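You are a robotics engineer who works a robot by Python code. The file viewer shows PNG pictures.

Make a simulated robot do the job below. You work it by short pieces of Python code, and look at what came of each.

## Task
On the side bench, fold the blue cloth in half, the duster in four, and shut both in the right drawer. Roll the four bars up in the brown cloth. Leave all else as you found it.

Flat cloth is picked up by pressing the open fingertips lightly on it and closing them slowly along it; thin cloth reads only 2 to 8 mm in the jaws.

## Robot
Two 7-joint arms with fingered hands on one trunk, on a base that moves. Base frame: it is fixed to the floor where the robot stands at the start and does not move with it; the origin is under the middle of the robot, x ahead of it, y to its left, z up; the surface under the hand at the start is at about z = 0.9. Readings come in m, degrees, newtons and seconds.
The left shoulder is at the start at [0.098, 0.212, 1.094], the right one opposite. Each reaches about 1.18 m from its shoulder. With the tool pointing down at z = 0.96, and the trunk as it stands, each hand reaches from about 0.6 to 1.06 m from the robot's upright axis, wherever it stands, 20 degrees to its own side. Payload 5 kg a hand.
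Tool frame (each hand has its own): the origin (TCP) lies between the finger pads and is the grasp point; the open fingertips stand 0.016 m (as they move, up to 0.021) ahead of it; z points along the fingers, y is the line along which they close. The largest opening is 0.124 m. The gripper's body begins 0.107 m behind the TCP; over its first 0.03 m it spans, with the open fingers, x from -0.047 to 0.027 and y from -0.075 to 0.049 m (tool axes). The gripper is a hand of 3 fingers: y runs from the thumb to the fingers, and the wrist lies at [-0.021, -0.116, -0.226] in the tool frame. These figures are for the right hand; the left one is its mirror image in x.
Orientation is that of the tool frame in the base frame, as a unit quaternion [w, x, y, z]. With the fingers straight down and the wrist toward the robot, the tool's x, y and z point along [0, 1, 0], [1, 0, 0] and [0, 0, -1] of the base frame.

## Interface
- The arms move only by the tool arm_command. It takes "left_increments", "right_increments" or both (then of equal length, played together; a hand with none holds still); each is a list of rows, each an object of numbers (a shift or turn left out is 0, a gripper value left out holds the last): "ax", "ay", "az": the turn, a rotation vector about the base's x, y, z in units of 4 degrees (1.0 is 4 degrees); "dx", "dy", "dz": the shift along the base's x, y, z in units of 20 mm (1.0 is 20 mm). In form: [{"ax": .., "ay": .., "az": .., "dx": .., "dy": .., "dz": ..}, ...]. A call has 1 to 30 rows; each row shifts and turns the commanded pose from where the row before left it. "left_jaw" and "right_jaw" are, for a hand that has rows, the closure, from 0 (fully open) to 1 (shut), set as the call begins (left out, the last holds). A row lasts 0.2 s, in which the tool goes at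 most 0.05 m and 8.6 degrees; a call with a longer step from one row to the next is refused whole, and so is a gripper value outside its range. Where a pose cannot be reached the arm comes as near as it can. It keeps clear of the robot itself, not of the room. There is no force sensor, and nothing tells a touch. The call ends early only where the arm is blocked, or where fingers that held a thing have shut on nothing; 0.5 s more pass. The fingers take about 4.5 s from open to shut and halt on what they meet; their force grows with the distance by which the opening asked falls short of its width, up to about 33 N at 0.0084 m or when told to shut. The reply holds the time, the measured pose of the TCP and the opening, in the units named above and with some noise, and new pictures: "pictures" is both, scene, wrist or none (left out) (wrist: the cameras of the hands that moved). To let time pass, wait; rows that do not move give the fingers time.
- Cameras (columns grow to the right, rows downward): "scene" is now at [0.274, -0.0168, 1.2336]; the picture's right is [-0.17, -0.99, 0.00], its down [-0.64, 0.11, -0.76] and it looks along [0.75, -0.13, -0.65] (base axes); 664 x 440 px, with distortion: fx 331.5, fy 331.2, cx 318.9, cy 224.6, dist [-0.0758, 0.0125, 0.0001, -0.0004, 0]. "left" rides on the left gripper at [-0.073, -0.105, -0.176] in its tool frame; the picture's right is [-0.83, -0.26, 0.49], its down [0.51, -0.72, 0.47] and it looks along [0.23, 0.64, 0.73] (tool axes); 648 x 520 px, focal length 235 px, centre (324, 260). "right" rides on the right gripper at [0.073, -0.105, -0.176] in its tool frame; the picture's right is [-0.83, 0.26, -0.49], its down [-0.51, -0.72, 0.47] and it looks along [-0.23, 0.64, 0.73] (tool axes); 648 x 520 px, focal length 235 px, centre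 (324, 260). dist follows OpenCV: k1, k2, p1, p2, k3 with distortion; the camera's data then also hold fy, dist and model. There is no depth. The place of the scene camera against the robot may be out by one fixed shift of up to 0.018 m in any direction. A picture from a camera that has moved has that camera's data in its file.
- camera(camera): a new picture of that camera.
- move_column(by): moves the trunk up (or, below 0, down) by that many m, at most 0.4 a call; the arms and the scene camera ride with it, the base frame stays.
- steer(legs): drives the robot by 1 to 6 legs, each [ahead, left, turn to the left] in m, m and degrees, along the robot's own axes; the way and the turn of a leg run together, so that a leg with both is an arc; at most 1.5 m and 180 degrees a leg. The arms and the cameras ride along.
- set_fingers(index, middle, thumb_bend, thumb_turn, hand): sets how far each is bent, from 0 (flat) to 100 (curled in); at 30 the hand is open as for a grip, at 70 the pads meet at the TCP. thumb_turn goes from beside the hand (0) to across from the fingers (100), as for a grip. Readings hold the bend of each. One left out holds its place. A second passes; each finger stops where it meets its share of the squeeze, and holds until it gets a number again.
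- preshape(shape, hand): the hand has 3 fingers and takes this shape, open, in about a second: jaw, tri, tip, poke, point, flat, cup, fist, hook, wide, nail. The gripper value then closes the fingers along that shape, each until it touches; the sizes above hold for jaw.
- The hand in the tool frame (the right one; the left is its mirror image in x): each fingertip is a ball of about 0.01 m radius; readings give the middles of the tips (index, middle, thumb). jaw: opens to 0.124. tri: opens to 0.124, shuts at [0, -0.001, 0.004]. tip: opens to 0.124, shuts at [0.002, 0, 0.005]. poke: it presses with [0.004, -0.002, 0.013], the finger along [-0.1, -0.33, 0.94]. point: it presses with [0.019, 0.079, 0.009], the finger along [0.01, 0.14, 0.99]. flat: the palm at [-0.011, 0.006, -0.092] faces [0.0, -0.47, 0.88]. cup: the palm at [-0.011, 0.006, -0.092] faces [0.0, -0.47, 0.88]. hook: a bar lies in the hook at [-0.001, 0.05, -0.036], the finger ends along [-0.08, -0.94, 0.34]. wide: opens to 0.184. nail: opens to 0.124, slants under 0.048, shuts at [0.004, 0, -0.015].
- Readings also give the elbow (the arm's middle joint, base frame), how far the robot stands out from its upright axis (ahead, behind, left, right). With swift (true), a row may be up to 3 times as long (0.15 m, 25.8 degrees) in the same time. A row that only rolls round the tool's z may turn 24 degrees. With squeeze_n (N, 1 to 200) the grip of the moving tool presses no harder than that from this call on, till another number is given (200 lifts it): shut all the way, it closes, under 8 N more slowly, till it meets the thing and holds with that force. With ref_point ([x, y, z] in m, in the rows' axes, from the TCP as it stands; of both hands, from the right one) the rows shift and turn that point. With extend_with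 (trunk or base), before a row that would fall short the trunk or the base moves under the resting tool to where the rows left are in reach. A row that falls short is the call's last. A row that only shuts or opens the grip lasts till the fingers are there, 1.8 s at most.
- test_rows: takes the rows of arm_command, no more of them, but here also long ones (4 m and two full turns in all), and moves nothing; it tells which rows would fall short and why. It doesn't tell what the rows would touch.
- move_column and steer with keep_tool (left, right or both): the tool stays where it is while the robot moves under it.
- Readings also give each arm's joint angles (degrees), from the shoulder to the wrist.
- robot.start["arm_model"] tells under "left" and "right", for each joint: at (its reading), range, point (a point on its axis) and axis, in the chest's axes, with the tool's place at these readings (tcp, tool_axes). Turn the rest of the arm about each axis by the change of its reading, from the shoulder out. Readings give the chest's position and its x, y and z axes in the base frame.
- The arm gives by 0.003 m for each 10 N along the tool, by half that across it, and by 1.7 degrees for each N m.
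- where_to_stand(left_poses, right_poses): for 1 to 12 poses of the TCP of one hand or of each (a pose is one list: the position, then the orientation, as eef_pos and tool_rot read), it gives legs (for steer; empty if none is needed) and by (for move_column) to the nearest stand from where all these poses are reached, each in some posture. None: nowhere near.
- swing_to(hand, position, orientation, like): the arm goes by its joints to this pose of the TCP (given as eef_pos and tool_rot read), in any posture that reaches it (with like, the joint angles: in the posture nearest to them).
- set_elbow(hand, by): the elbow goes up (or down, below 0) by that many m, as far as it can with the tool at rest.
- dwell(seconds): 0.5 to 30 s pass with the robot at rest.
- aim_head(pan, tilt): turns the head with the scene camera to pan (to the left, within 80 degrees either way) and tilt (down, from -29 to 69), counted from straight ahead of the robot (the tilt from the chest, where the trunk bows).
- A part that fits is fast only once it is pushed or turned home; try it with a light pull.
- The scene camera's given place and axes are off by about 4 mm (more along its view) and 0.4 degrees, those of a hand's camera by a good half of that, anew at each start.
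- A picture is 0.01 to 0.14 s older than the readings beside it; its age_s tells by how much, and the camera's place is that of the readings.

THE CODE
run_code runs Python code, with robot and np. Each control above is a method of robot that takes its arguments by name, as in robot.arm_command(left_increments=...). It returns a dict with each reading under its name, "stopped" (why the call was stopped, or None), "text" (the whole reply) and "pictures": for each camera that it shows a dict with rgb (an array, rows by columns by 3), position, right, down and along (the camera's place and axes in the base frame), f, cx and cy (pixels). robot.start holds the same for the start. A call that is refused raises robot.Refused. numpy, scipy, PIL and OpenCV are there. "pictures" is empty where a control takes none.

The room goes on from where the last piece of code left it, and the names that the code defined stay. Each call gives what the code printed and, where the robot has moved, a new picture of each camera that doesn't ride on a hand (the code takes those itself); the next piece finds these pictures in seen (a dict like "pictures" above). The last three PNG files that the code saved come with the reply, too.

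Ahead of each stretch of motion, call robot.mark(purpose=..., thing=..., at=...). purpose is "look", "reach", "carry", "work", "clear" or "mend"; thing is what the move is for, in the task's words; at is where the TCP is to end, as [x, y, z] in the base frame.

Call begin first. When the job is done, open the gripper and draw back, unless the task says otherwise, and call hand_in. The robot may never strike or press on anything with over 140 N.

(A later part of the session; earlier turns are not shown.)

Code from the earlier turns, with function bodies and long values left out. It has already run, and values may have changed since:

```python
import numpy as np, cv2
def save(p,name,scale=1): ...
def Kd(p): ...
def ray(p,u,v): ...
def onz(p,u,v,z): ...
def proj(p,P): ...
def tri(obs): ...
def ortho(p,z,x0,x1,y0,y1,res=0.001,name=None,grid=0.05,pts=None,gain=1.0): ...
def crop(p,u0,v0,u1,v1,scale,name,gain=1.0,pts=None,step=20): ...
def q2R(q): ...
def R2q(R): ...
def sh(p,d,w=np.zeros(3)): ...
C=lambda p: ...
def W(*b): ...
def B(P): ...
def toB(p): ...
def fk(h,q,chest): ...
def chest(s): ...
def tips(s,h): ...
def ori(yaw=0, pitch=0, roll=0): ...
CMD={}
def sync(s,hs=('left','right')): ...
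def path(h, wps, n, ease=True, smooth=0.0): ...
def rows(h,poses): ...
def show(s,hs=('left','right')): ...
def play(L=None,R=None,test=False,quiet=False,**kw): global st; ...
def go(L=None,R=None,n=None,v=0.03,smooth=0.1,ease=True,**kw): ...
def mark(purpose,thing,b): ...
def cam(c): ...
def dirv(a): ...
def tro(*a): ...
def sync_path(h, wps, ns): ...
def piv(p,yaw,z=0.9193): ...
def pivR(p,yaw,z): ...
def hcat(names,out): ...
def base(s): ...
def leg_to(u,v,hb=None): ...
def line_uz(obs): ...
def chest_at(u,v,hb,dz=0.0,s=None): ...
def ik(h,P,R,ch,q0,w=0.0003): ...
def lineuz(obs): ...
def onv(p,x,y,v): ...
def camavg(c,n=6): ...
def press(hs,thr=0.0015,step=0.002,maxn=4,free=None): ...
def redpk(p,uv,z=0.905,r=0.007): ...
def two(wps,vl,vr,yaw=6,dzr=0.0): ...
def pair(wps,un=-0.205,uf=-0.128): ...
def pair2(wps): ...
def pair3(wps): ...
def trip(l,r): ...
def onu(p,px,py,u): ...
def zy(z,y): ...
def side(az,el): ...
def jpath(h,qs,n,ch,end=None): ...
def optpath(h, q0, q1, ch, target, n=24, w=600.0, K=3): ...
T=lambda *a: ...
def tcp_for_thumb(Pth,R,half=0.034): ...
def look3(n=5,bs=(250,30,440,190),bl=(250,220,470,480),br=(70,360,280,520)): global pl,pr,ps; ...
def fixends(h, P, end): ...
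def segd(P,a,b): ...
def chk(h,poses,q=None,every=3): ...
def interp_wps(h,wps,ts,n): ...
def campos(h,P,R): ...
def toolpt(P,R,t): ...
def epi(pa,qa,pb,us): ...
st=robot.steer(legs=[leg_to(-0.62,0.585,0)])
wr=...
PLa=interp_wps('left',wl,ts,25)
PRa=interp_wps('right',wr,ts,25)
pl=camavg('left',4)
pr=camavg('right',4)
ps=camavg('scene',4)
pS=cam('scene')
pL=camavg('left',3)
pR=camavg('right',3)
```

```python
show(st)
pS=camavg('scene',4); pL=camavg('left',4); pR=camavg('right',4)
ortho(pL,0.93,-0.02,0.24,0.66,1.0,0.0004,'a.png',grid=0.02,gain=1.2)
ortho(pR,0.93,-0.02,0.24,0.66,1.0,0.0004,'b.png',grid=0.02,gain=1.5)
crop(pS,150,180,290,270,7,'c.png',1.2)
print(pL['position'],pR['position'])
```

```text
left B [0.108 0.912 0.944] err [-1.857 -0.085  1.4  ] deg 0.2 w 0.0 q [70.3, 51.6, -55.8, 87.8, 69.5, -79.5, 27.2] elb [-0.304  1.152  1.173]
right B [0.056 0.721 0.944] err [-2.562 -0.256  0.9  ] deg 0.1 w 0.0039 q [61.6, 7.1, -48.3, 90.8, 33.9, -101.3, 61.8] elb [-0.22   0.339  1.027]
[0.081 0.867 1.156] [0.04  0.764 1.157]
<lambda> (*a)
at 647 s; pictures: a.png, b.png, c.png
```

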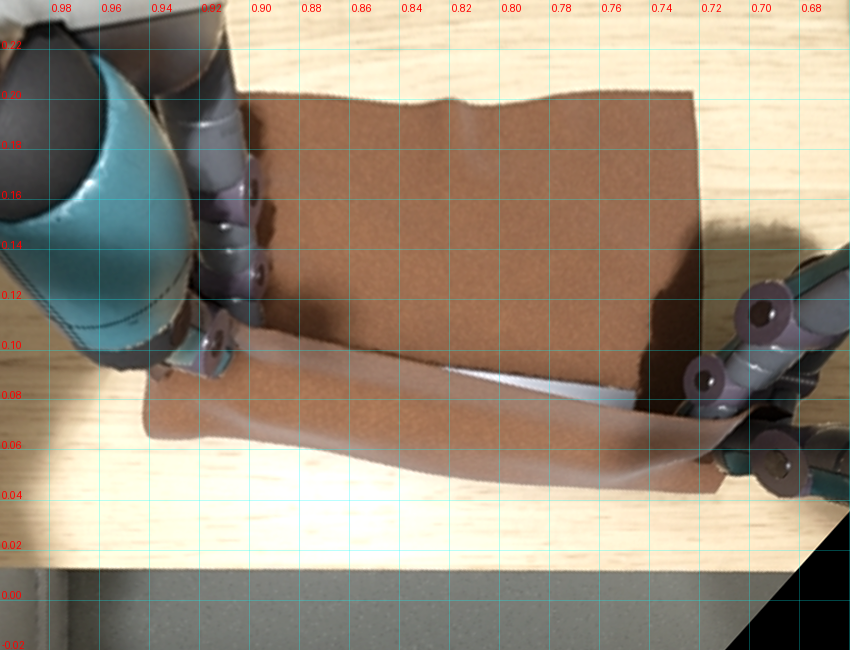

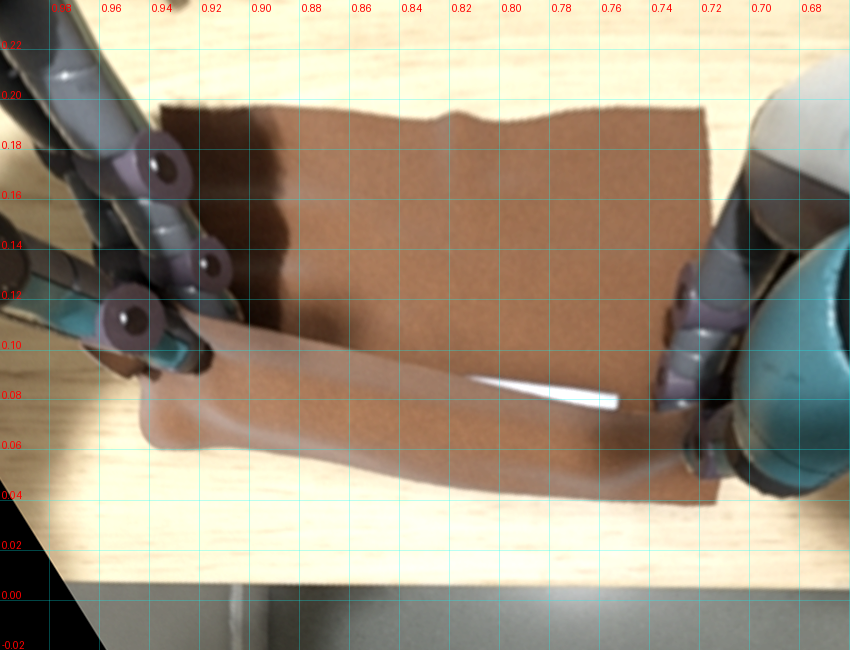

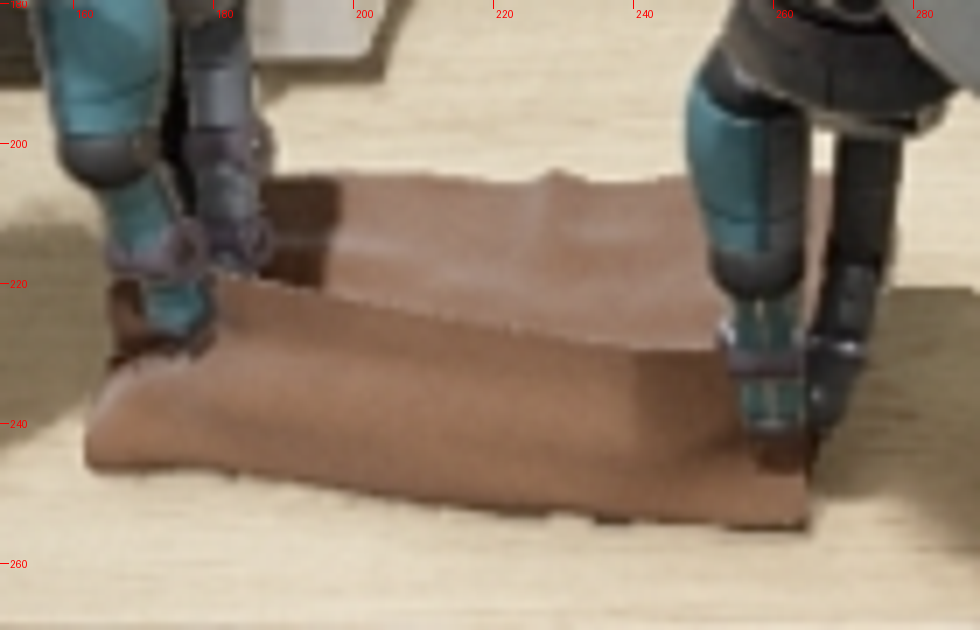

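```python
cl=B(CMD['left'][0]); cr=B(CMD['right'][0])
wl=[(cl+[0.002,0,0],ori(-6,-24,-8)),((0.152,0.912,0.937),ori(-9,-8,-4)),((0.170,0.904,0.945),ori(-11,-1,-1)),((0.179,0.897,0.938),ori(-12,2,0))]
wr=[(cr+[0.002,0,0],ori(-4,-24,10)),((0.115,0.720,0.937),ori(4,-8,5)),((0.155,0.728,0.946),ori(10,-1,1)),((0.179,0.735,0.938),ori(12,2,0))]
ts=[0,2,10,13,16]
PL1=interp_wps('left',wl,ts,16); PR1=interp_wps('right',wr,ts,16)
chk('left',PL1,every=4); chk('right',PR1,every=4)
for k in (3,7,11,15):
    a=campos('left',B(PL1[k][0]),PL1[k][1]); b=campos('right',B(PR1[k][0]),PR1[k][1]); print(k,a,b,np.linalg.norm(a-b))
play(L=PL1,R=PR1,test=True)
# oven front check from the two hand cameras
save(pR,'a.png',1.5); save(pL,'b.png',1.5)
```

```text
l [0.122 0.912 0.942] [ 70.  52. -56.  88.  67. -76.  26.] 0.0 elb [-0.306  1.152  1.171] wr [0.095 0.964 1.189] bottle 0.541
l [0.142 0.912 0.939] [ 68.  53. -55.  90.  62. -69.  25.] 0.0 elb [-0.316  1.158  1.167] wr [0.081 0.962 1.181] bottle 0.541
l [0.164 0.907 0.942] [ 67.  53. -55.  93.  56. -61.  25.] 0.0 elb [-0.323  1.161  1.162] wr [0.068 0.954 1.173] bottle 0.534
l [0.179 0.897 0.938] [ 65.  53. -55.  93.  51. -56.  26.] 0.0 elb [-0.325  1.158  1.154] wr [0.062 0.944 1.159] bottle 0.526
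r [0.075 0.721 0.942] [ 63.   7. -50.  90.  32. -98.  59.] 0.0 elb [-0.215  0.337  1.033] wr [0.038 0.666 1.187] bottle 0.243
r [0.102 0.72  0.939] [ 64.   9. -53.  90.  28. -92.  55.] 0.0 elb [-0.21   0.329  1.041] wr [0.036 0.672 1.179] bottle 0.243
r [0.142 0.725 0.943] [ 67.   9. -57.  87.  23. -85.  49.] 0.0 elb [-0.198  0.328  1.057] wr [0.044 0.681 1.174] bottle 0.236
r [0.179 0.735 0.938] [ 68.   8. -58.  82.  21. -77.  45.] 0.0 elb [-0.19   0.337  1.066] wr [0.063 0.688 1.159] bottle 0.231
3 [0.08  0.866 1.15 ] [0.041 0.767 1.151] 0.10658677548705003
7 [0.07  0.865 1.138] [0.035 0.771 1.139] 0.09993450259032245
11 [0.059 0.858 1.127] [0.039 0.777 1.128] 0.08322452256156845
15 [0.055 0.849 1.11 ] [0.055 0.783 1.11 ] 0.06537942469143043
every row is in reach
left fingertips at the last pose, as now bent (base frame): [[0.773, 0.405, 0.933], [0.781, 0.43, 0.934], [0.763, 0.42, 0.936]]
right fingertips at the last pose, as now bent (base frame): [[0.756, 0.268, 0.935], [0.76, 0.242, 0.937], [0.747, 0.255, 0.94]]
at 647 s; pictures: scene, a.png, b.png
```

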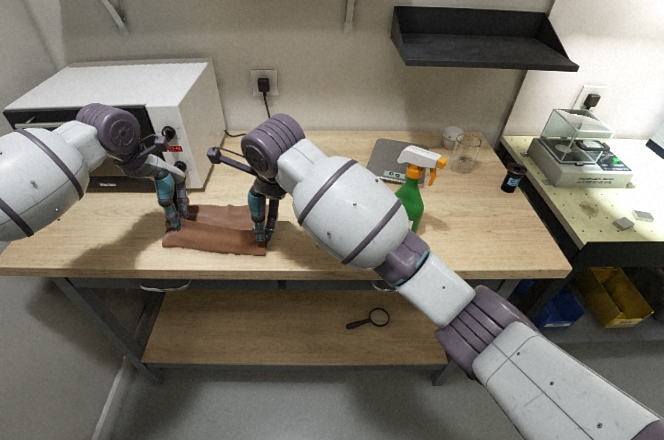

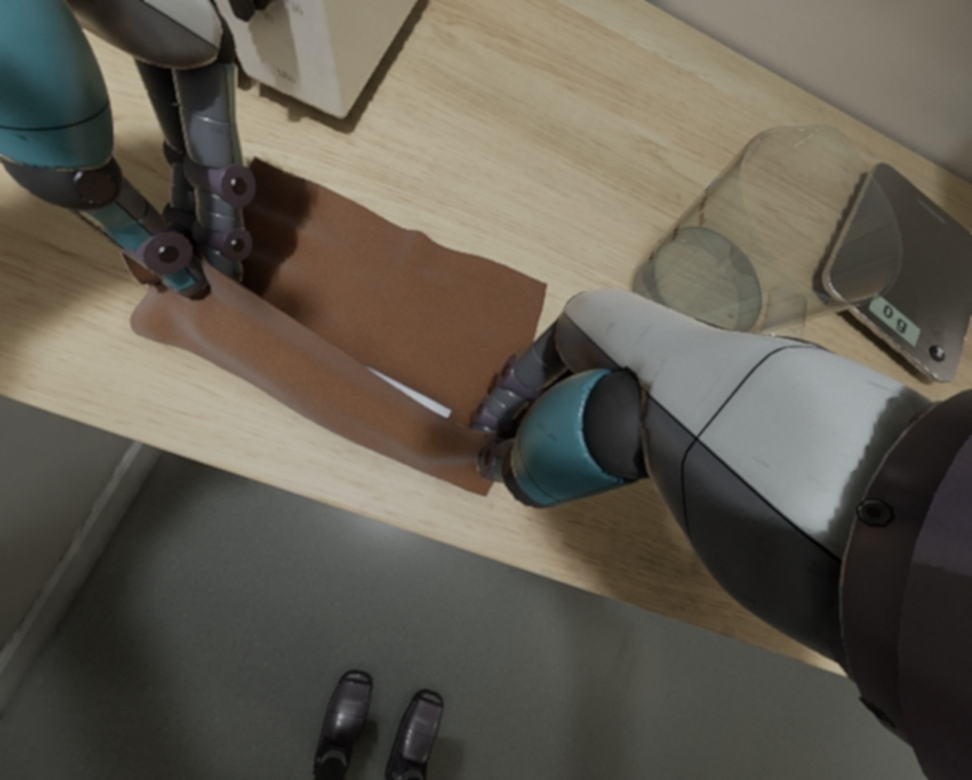

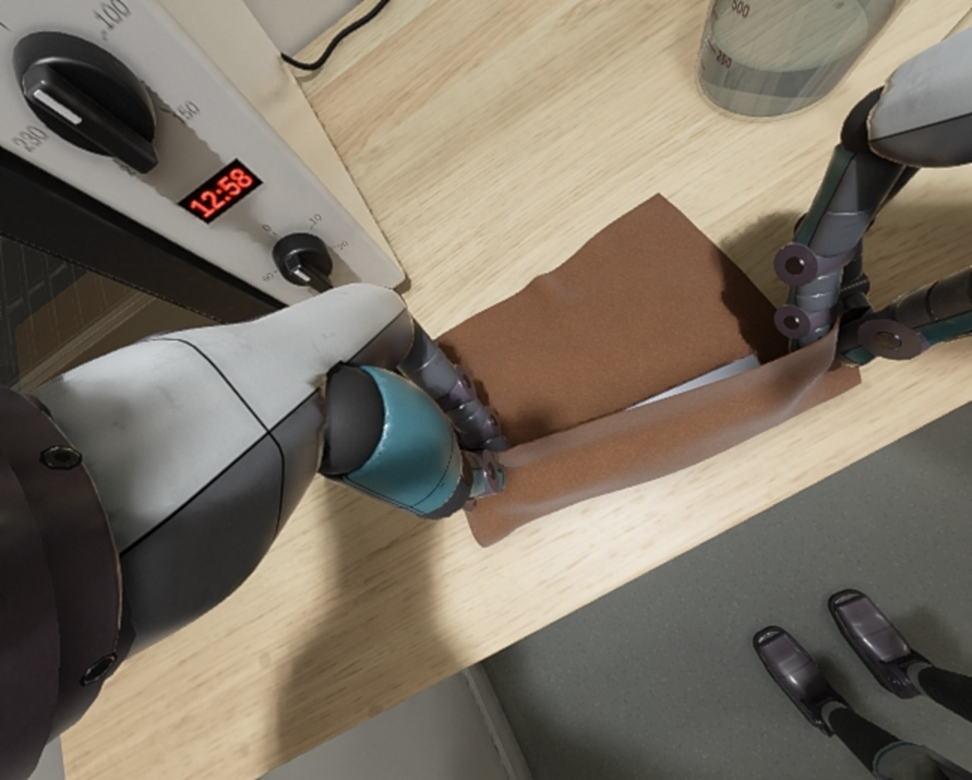

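```python
wl=[(cl+[0.002,0,0],ori(-6,-24,-8)),((0.150,0.908,0.938),ori(-10,-5,-3))]
wr=[(cr+[0.002,0,0],ori(-4,-24,10)),((0.115,0.720,0.937),ori(4,-8,5))]
ts=[0,2,10]
PL1=interp_wps('left',wl,ts,10); PR1=interp_wps('right',wr,ts,10)
mark('clear','brown cloth',(0.150,0.908,0.938))
play(L=PL1,R=PR1,left_jaw=0.68,right_jaw=0.68)
pS=camavg('scene',3); pL=camavg('left',3); pR=camavg('right',3)
crop(pL,200,130,640,420,2.3,'a.png',1.2); crop(pR,20,100,440,400,2.3,'b.png',1.5); crop(pS,150,170,300,270,6,'c.png',1.2)
print(B(tips(st,'left')[0]),B(tips(st,'left')[1]),B(tips(st,'left')[2]))
print(B(tips(st,'right')[0]),B(tips(st,'right')[1]),B(tips(st,'right')[2]))
```

```text
left B [0.15  0.907 0.938] err [-0.32  -0.636  0.2  ] deg 0.1 w 0.0405 q [65.8, 54.1, -54.5, 93.9, 57.6, -62.5, 25.8] elb [-0.329  1.166  1.162]
right B [0.112 0.719 0.938] err [-2.664 -0.572  1.2  ] deg 0.3 w 0.04 q [68.5, 11.7, -60.5, 89.9, 30.2, -87.1, 57.7] elb [-0.191  0.304  1.07 ]
[0.177 0.895 0.932] [0.181 0.917 0.93 ] [0.118 0.912 0.938]
[0.141 0.73  0.93 ] [0.142 0.706 0.928] [0.081 0.718 0.94 ]
at 650 s; pictures: scene, a.png, b.png, c.png
```

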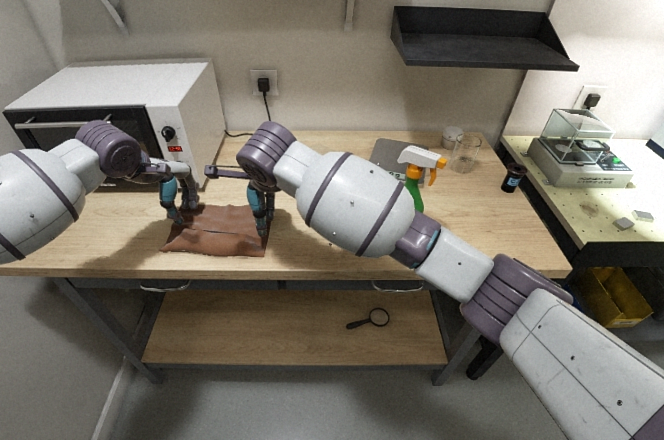

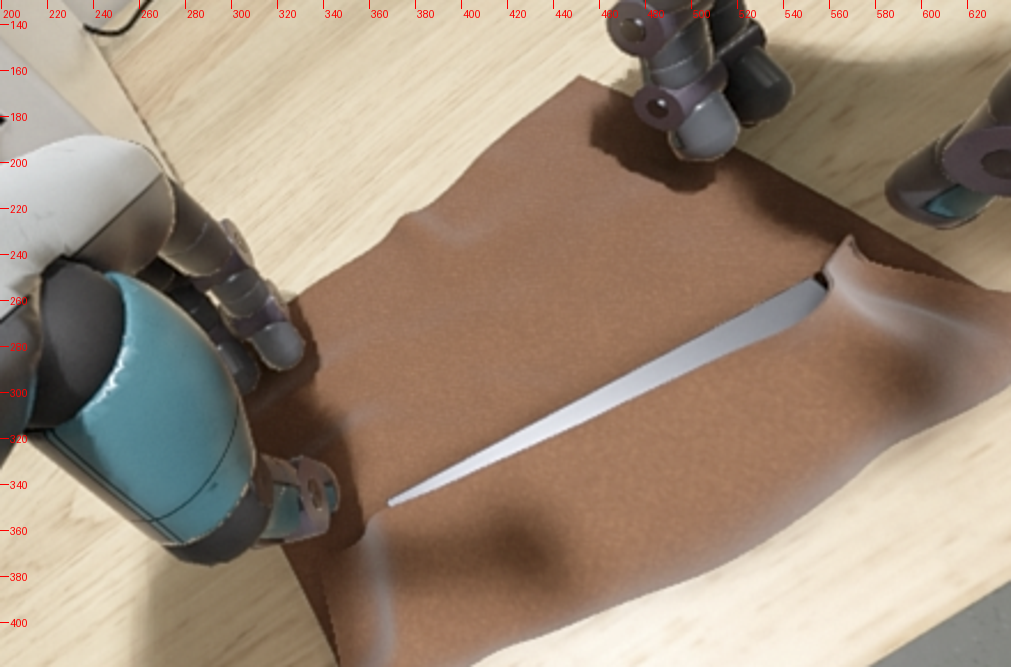

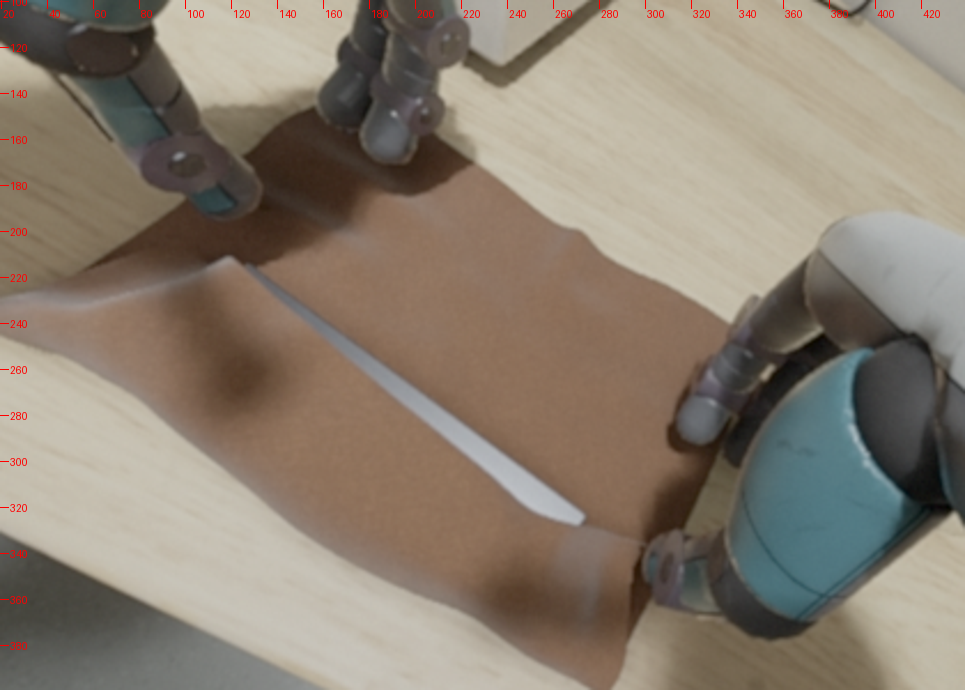

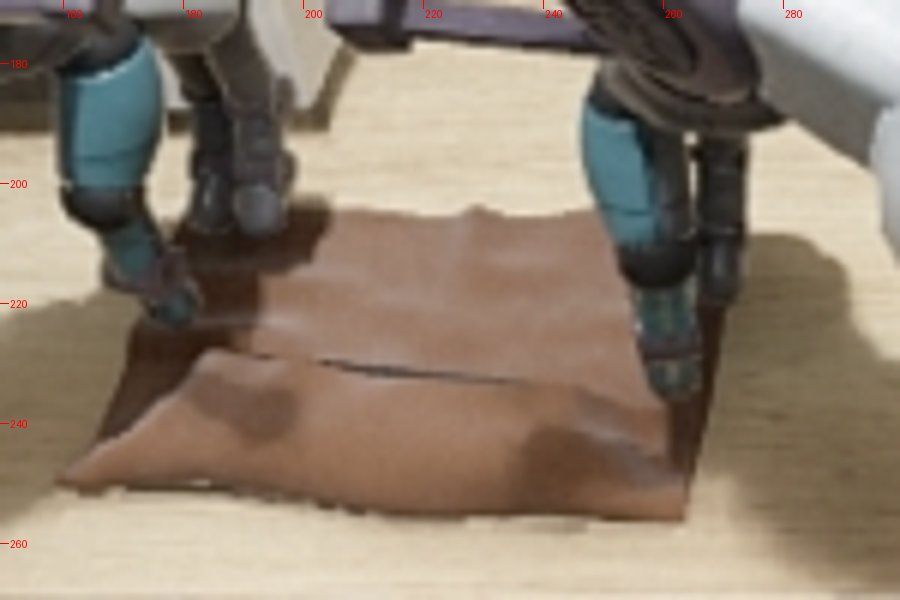

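```python
ortho(pL,0.928,-0.02,0.24,0.66,1.0,0.0004,'a.png',grid=0.02,gain=1.2)
ortho(pR,0.928,-0.02,0.24,0.66,1.0,0.0004,'b.png',grid=0.02,gain=1.5)
ortho(pR,0.902,-0.02,0.28,0.66,1.02,0.0004,'c.png',grid=0.02,gain=1.5)
print(pL['position'],pR['position'])
```

```text
[0.05  0.861 1.127] [0.031 0.771 1.133]
at 650 s; pictures: a.png, b.png, c.png
```

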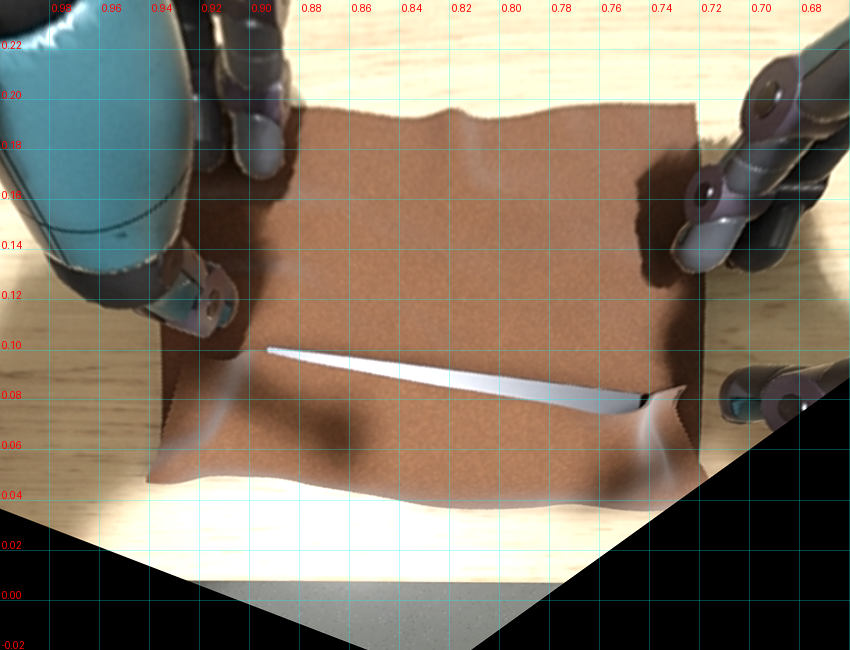

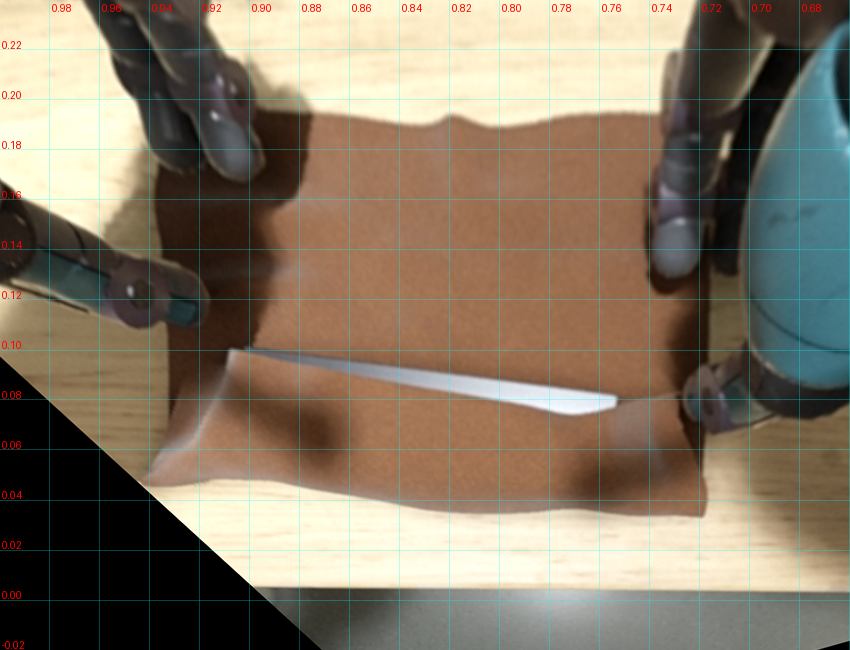

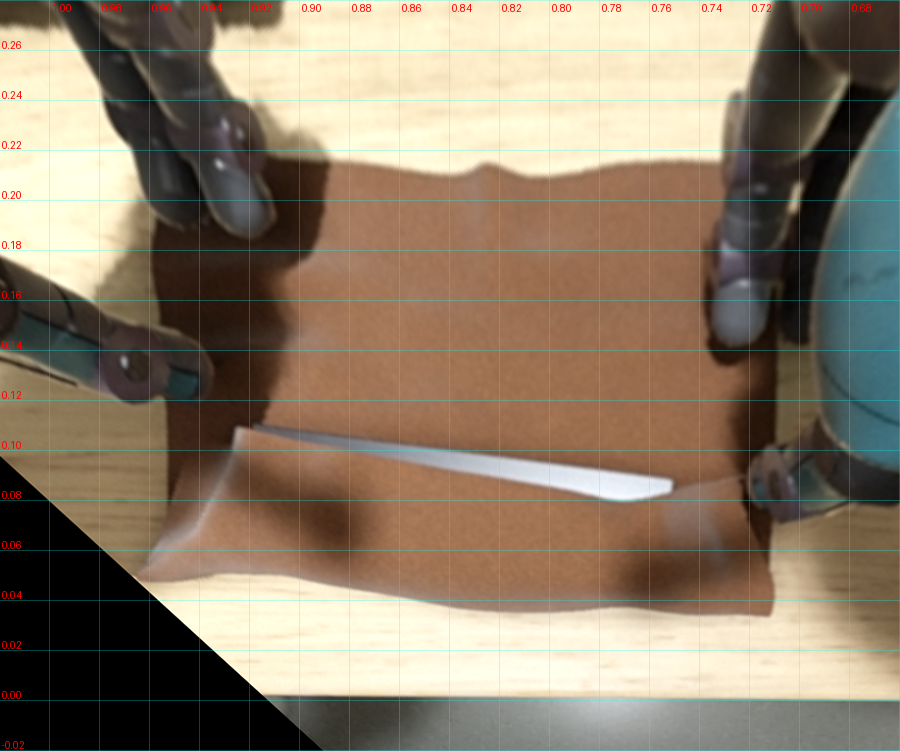

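```python
mark('reach','brown cloth',(0.178,0.897,0.914))
go(L=[((0.170,0.901,0.935),ori(-11,0,-1)),((0.178,0.897,0.917),ori(-12,2,0))],
   R=[((0.165,0.731,0.936),ori(10,0,1)),((0.181,0.737,0.917),ori(12,2,0))],n=8,smooth=0.15)
pL=camavg('left',3); pR=camavg('right',3)
ortho(pL,0.902,0.0,0.28,0.66,1.02,0.0004,'a.png',grid=0.02,gain=1.2)
ortho(pR,0.902,0.0,0.28,0.66,1.02,0.0004,'b.png',grid=0.02,gain=1.5)
save(pR,'c.png',1.5)
def ptips():
    for h in ('left','right'): print(h,[np.round(B(t),4) for t in tips(st,h)])
ptips()
```

```text
left B [0.178 0.897 0.917] err [-0.466 -0.248  0.4  ] deg 0.3 w 0.0405 q [64.5, 52.6, -56.0, 93.0, 50.0, -54.8, 26.7] elb [-0.326  1.158  1.149]
right B [0.179 0.737 0.918] err [-2.496 -0.42   1.4  ] deg 0.2 w 0.04 q [71.1, 9.6, -65.0, 81.5, 23.8, -74.3, 50.0] elb [-0.179  0.324  1.083]
left [array([0.205, 0.883, 0.914]), array([0.21 , 0.906, 0.913]), array([0.146, 0.902, 0.913])]
right [array([0.206, 0.751, 0.915]), array([0.211, 0.727, 0.914]), array([0.148, 0.73 , 0.914])]
at 652 s; pictures: scene, a.png, b.png, c.png
```

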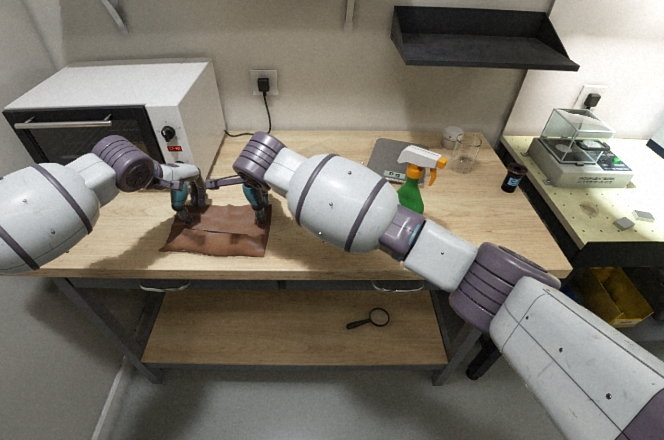

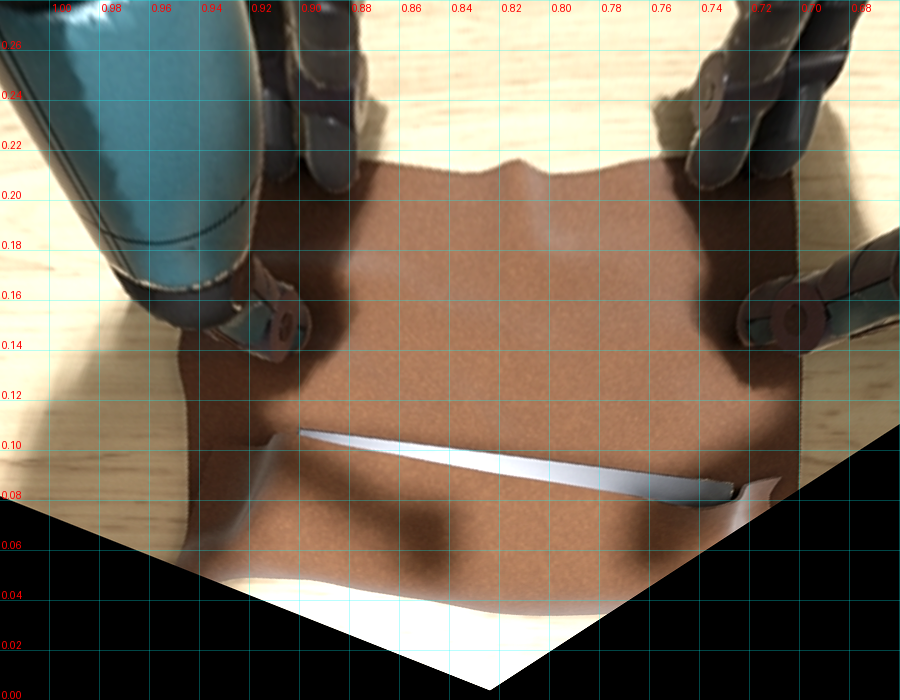

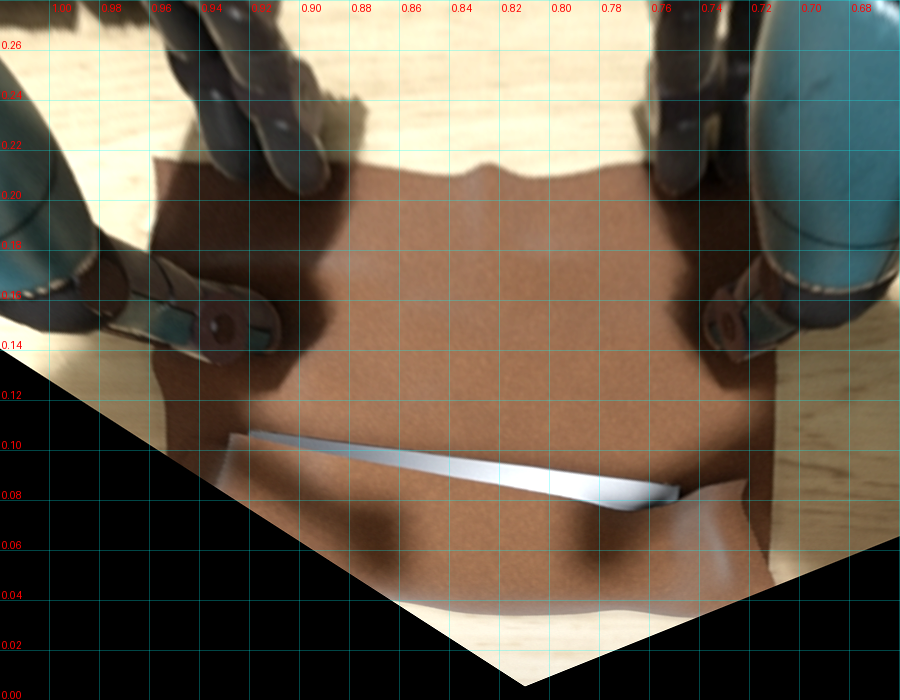

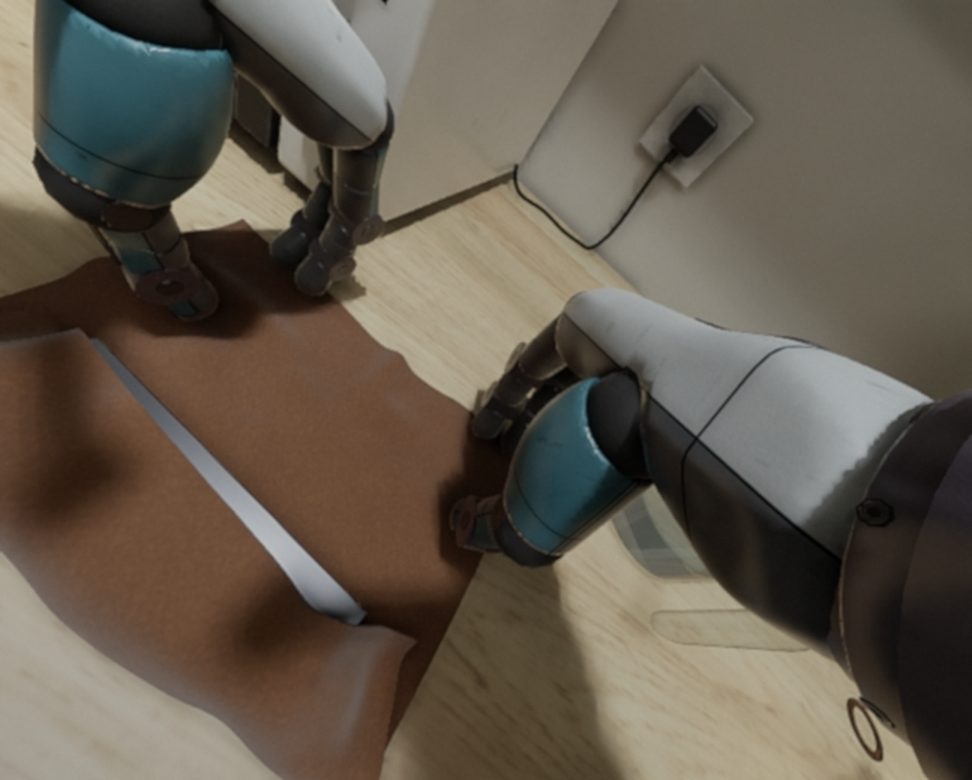

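```python
go(L=[((0.178,0.897,0.9125),None)],R=[((0.181,0.737,0.9125),None)],n=2)
press(['left','right'],free={'left':0.0004,'right':0.0013},thr=0.0015,step=0.002,maxn=2)
ptips(); print(B(CMD['left'][0]),B(CMD['right'][0]))
```

```text
left B [0.177 0.897 0.915] err [-1.386 -0.201  2.3  ] deg 0.3 w 0.0407 q [64.2, 52.4, -56.1, 92.7, 49.9, -54.6, 26.6] elb [-0.327  1.157  1.148]
right B [0.178 0.737 0.916] err [-3.202 -0.438  3.3  ] deg 0.1 w 0.04 q [70.8, 9.6, -65.0, 81.2, 23.8, -74.0, 49.9] elb [-0.179  0.324  1.082]
left [array([0.204, 0.883, 0.912]), array([0.209, 0.906, 0.911]), array([0.146, 0.903, 0.911])]
right [array([0.206, 0.751, 0.912]), array([0.21 , 0.727, 0.912]), array([0.149, 0.73 , 0.911])]
[0.178 0.897 0.913] [0.181 0.737 0.913]
at 653 s; pictures: scene
```

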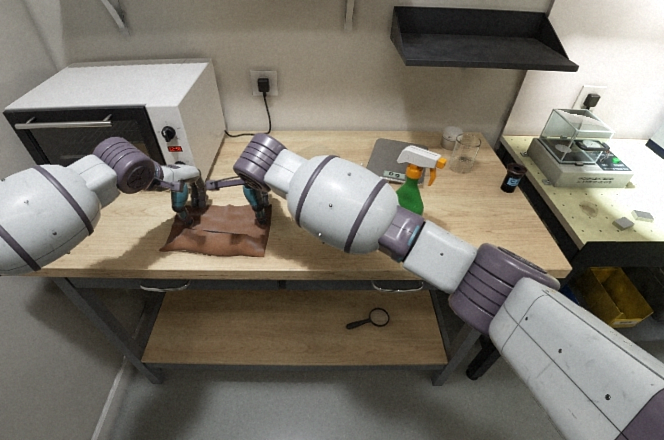

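```python
mark('work','brown cloth',(0.159,0.897,0.912))
wl=[((0.1585,0.896,0.9118),ori(-12,2,0)),((0.1585,0.896,0.9118),ori(-12,2,0))]
wr=[((0.1605,0.738,0.9118),ori(12,2,0)),((0.1605,0.738,0.9118),ori(12,2,0))]
play(L=interp_wps('left',wl,[0,7,10],10),R=interp_wps('right',wr,[0,7,10],10),left_jaw=1,right_jaw=1)
ptips()
pL=camavg('left',3); pR=camavg('right',3); pS=camavg('scene',3)
crop(pL,220,130,640,480,2.3,'a.png',1.5); crop(pR,10,110,430,460,2.3,'b.png',1.8); crop(pS,150,170,300,270,6,'c.png',1.2)
```

```text
left B [0.157 0.895 0.915] err [-1.89  -0.853  3.   ] deg 0.4 w 0.0 q [62.8, 54.2, -55.7, 96.2, 48.9, -54.9, 28.6] elb [-0.34   1.167  1.149]
right B [0.157 0.737 0.916] err [-3.22 -1.25  4.  ] deg 0.2 w 0.0 q [69.7, 10.5, -65.1, 84.8, 22.6, -76.0, 51.3] elb [-0.186  0.317  1.073]
left [array([0.16 , 0.884, 0.91 ]), array([0.163, 0.909, 0.91 ]), array([0.148, 0.898, 0.91 ])]
right [array([0.16 , 0.746, 0.91 ]), array([0.16 , 0.722, 0.912]), array([0.152, 0.735, 0.913])]
at 655 s; pictures: scene, a.png, b.png, c.png
```

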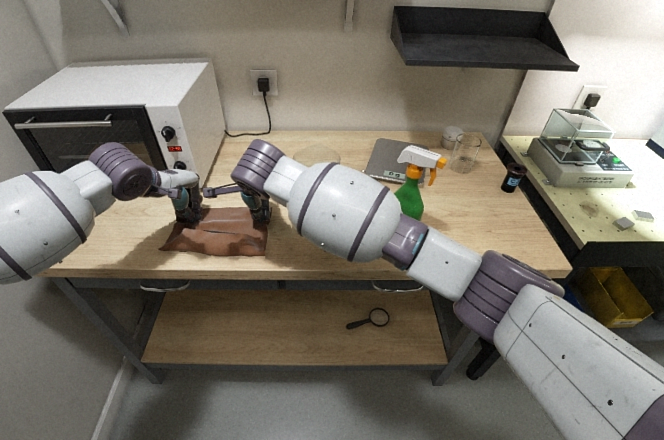

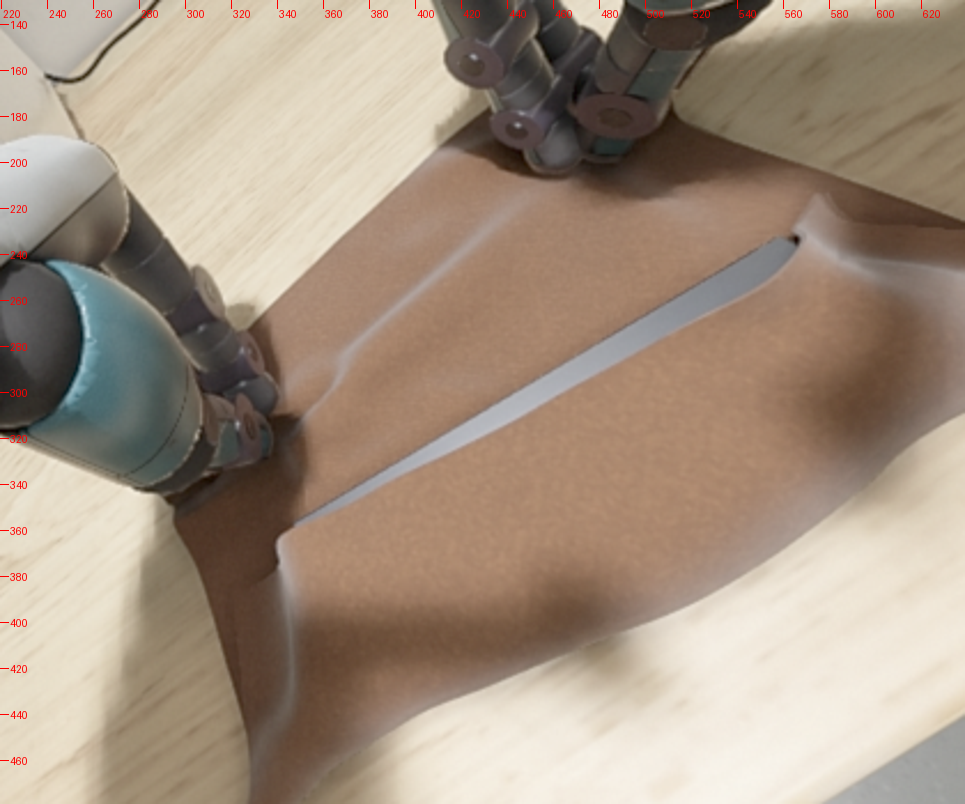

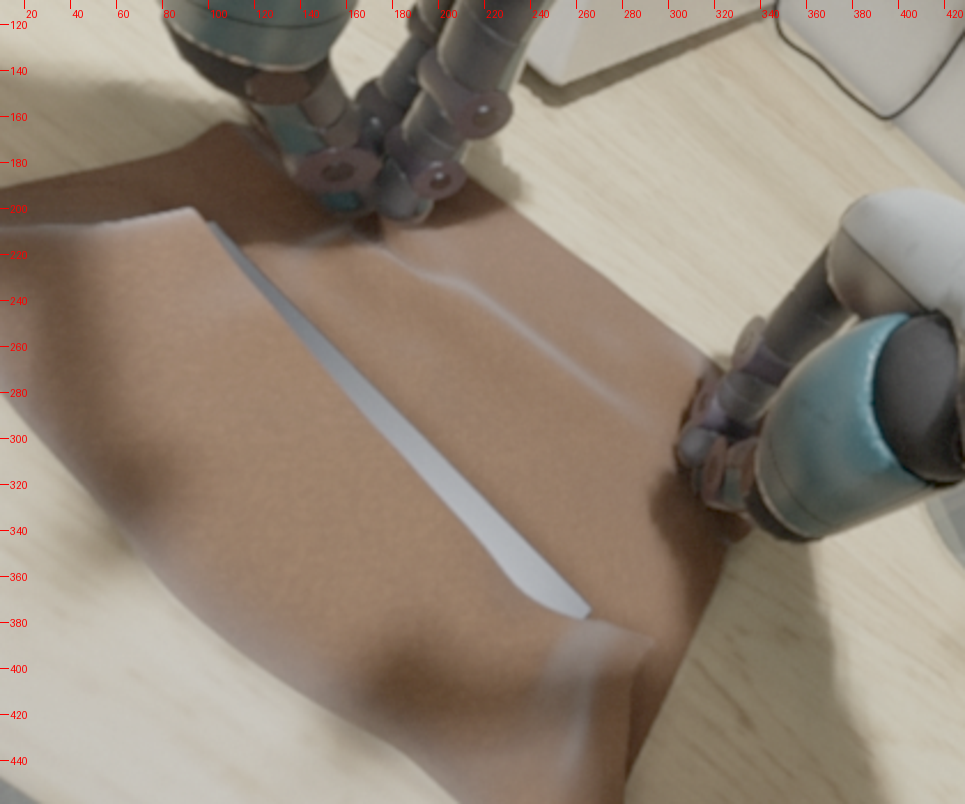

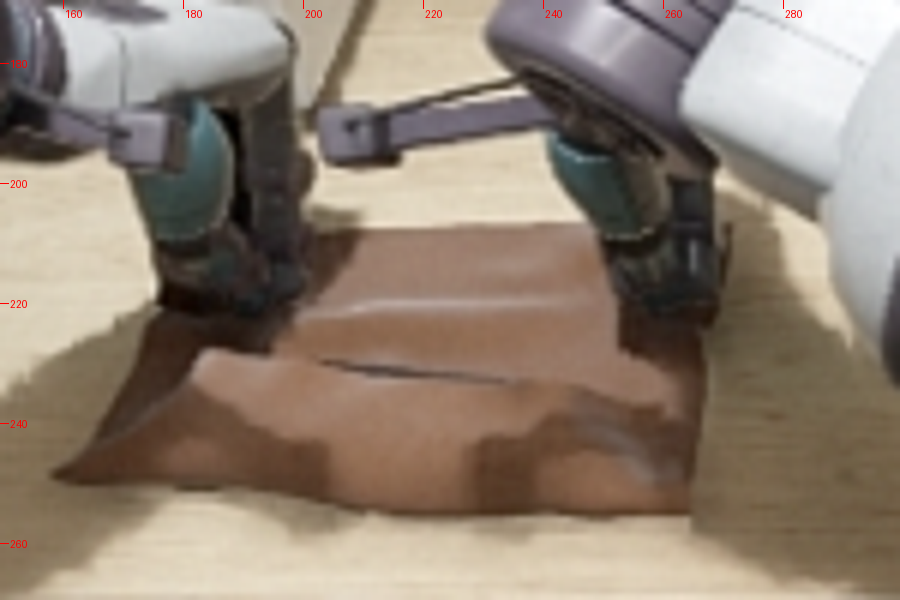

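```python
ortho(pL,0.902,0.0,0.28,0.66,1.02,0.0004,'a.png',grid=0.02,gain=1.5)
ortho(pR,0.902,0.0,0.28,0.66,1.02,0.0004,'b.png',grid=0.02,gain=1.8)
crop(pR,90,140,250,240,6,'c.png',2.4)
```

```text
at 655 s; pictures: a.png, b.png, c.png
```

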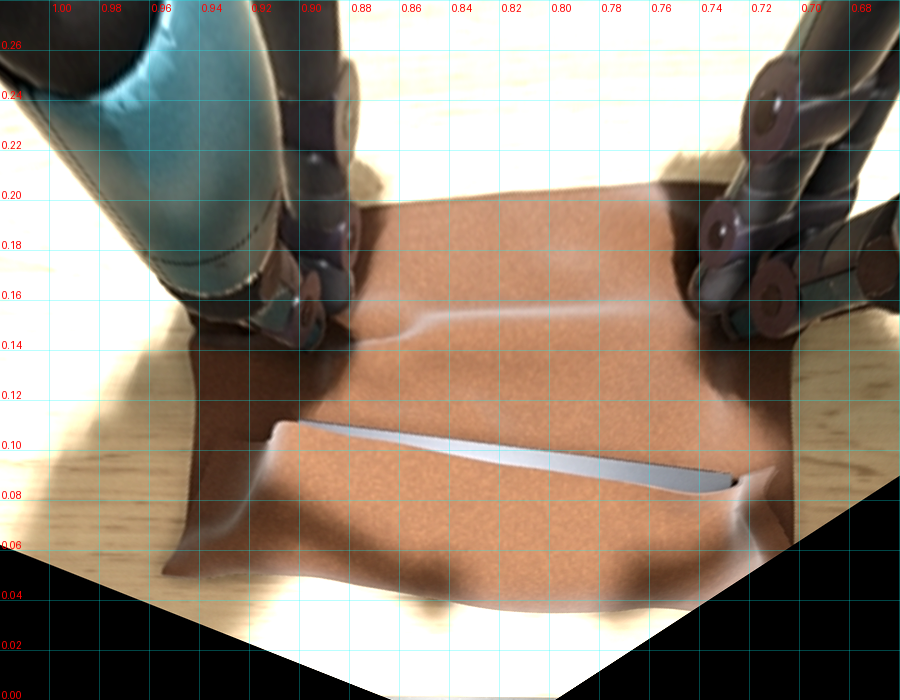

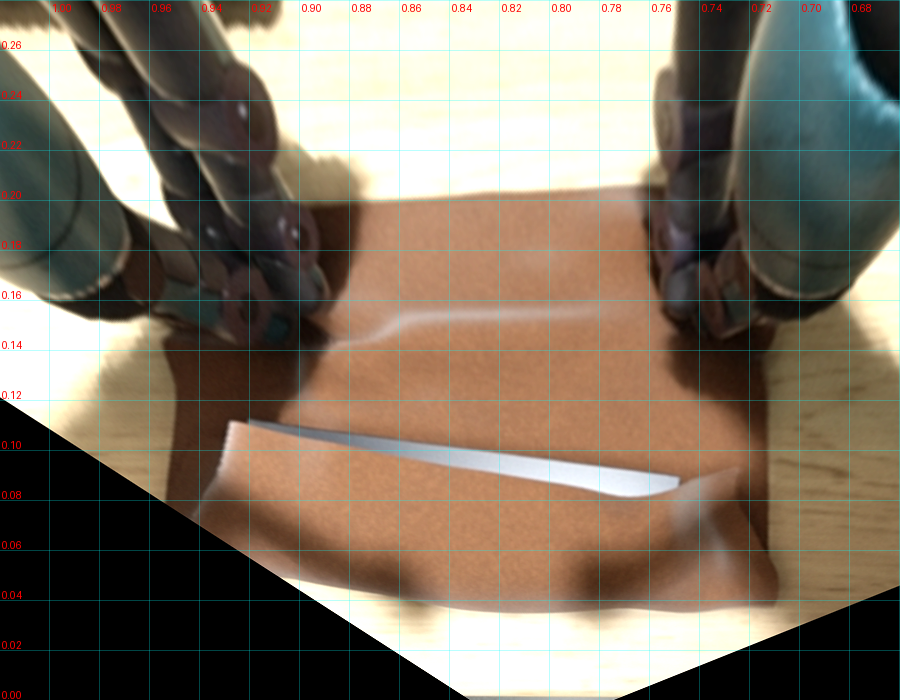

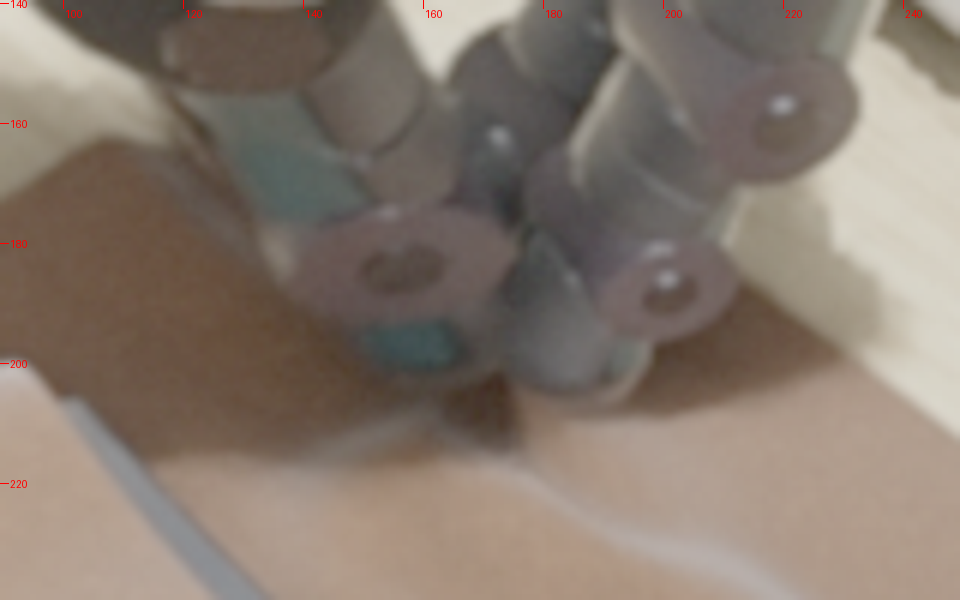

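```python
go(L=[((0.150,0.897,0.937),ori(-12,5,0))],R=[((0.152,0.738,0.937),ori(12,5,0))],n=5)
ptips()
pL=camavg('left',3); pR=camavg('right',3); pS=camavg('scene',3)
crop(pL,220,130,640,480,2.3,'a.png',1.5); crop(pR,10,110,430,460,2.3,'b.png',1.8); crop(pS,150,170,300,270,6,'c.png',1.2)
```

```text
left B [0.149 0.896 0.938] err [-0.823 -1.079  0.8  ] deg 0.4 w 0.0 q [61.7, 56.5, -54.2, 100.1, 47.4, -53.8, 30.9] elb [-0.354  1.179  1.156]
right B [0.149 0.737 0.938] err [-2.958 -0.511  1.3  ] deg 0.4 w 0.0 q [70.0, 11.8, -65.6, 89.2, 20.9, -77.2, 53.5] elb [-0.185  0.305  1.077]
left [array([0.155, 0.886, 0.933]), array([0.159, 0.911, 0.933]), array([0.142, 0.898, 0.935])]
right [array([0.155, 0.747, 0.934]), array([0.156, 0.724, 0.935]), array([0.145, 0.736, 0.935])]
at 657 s; pictures: scene, a.png, b.png, c.png
```

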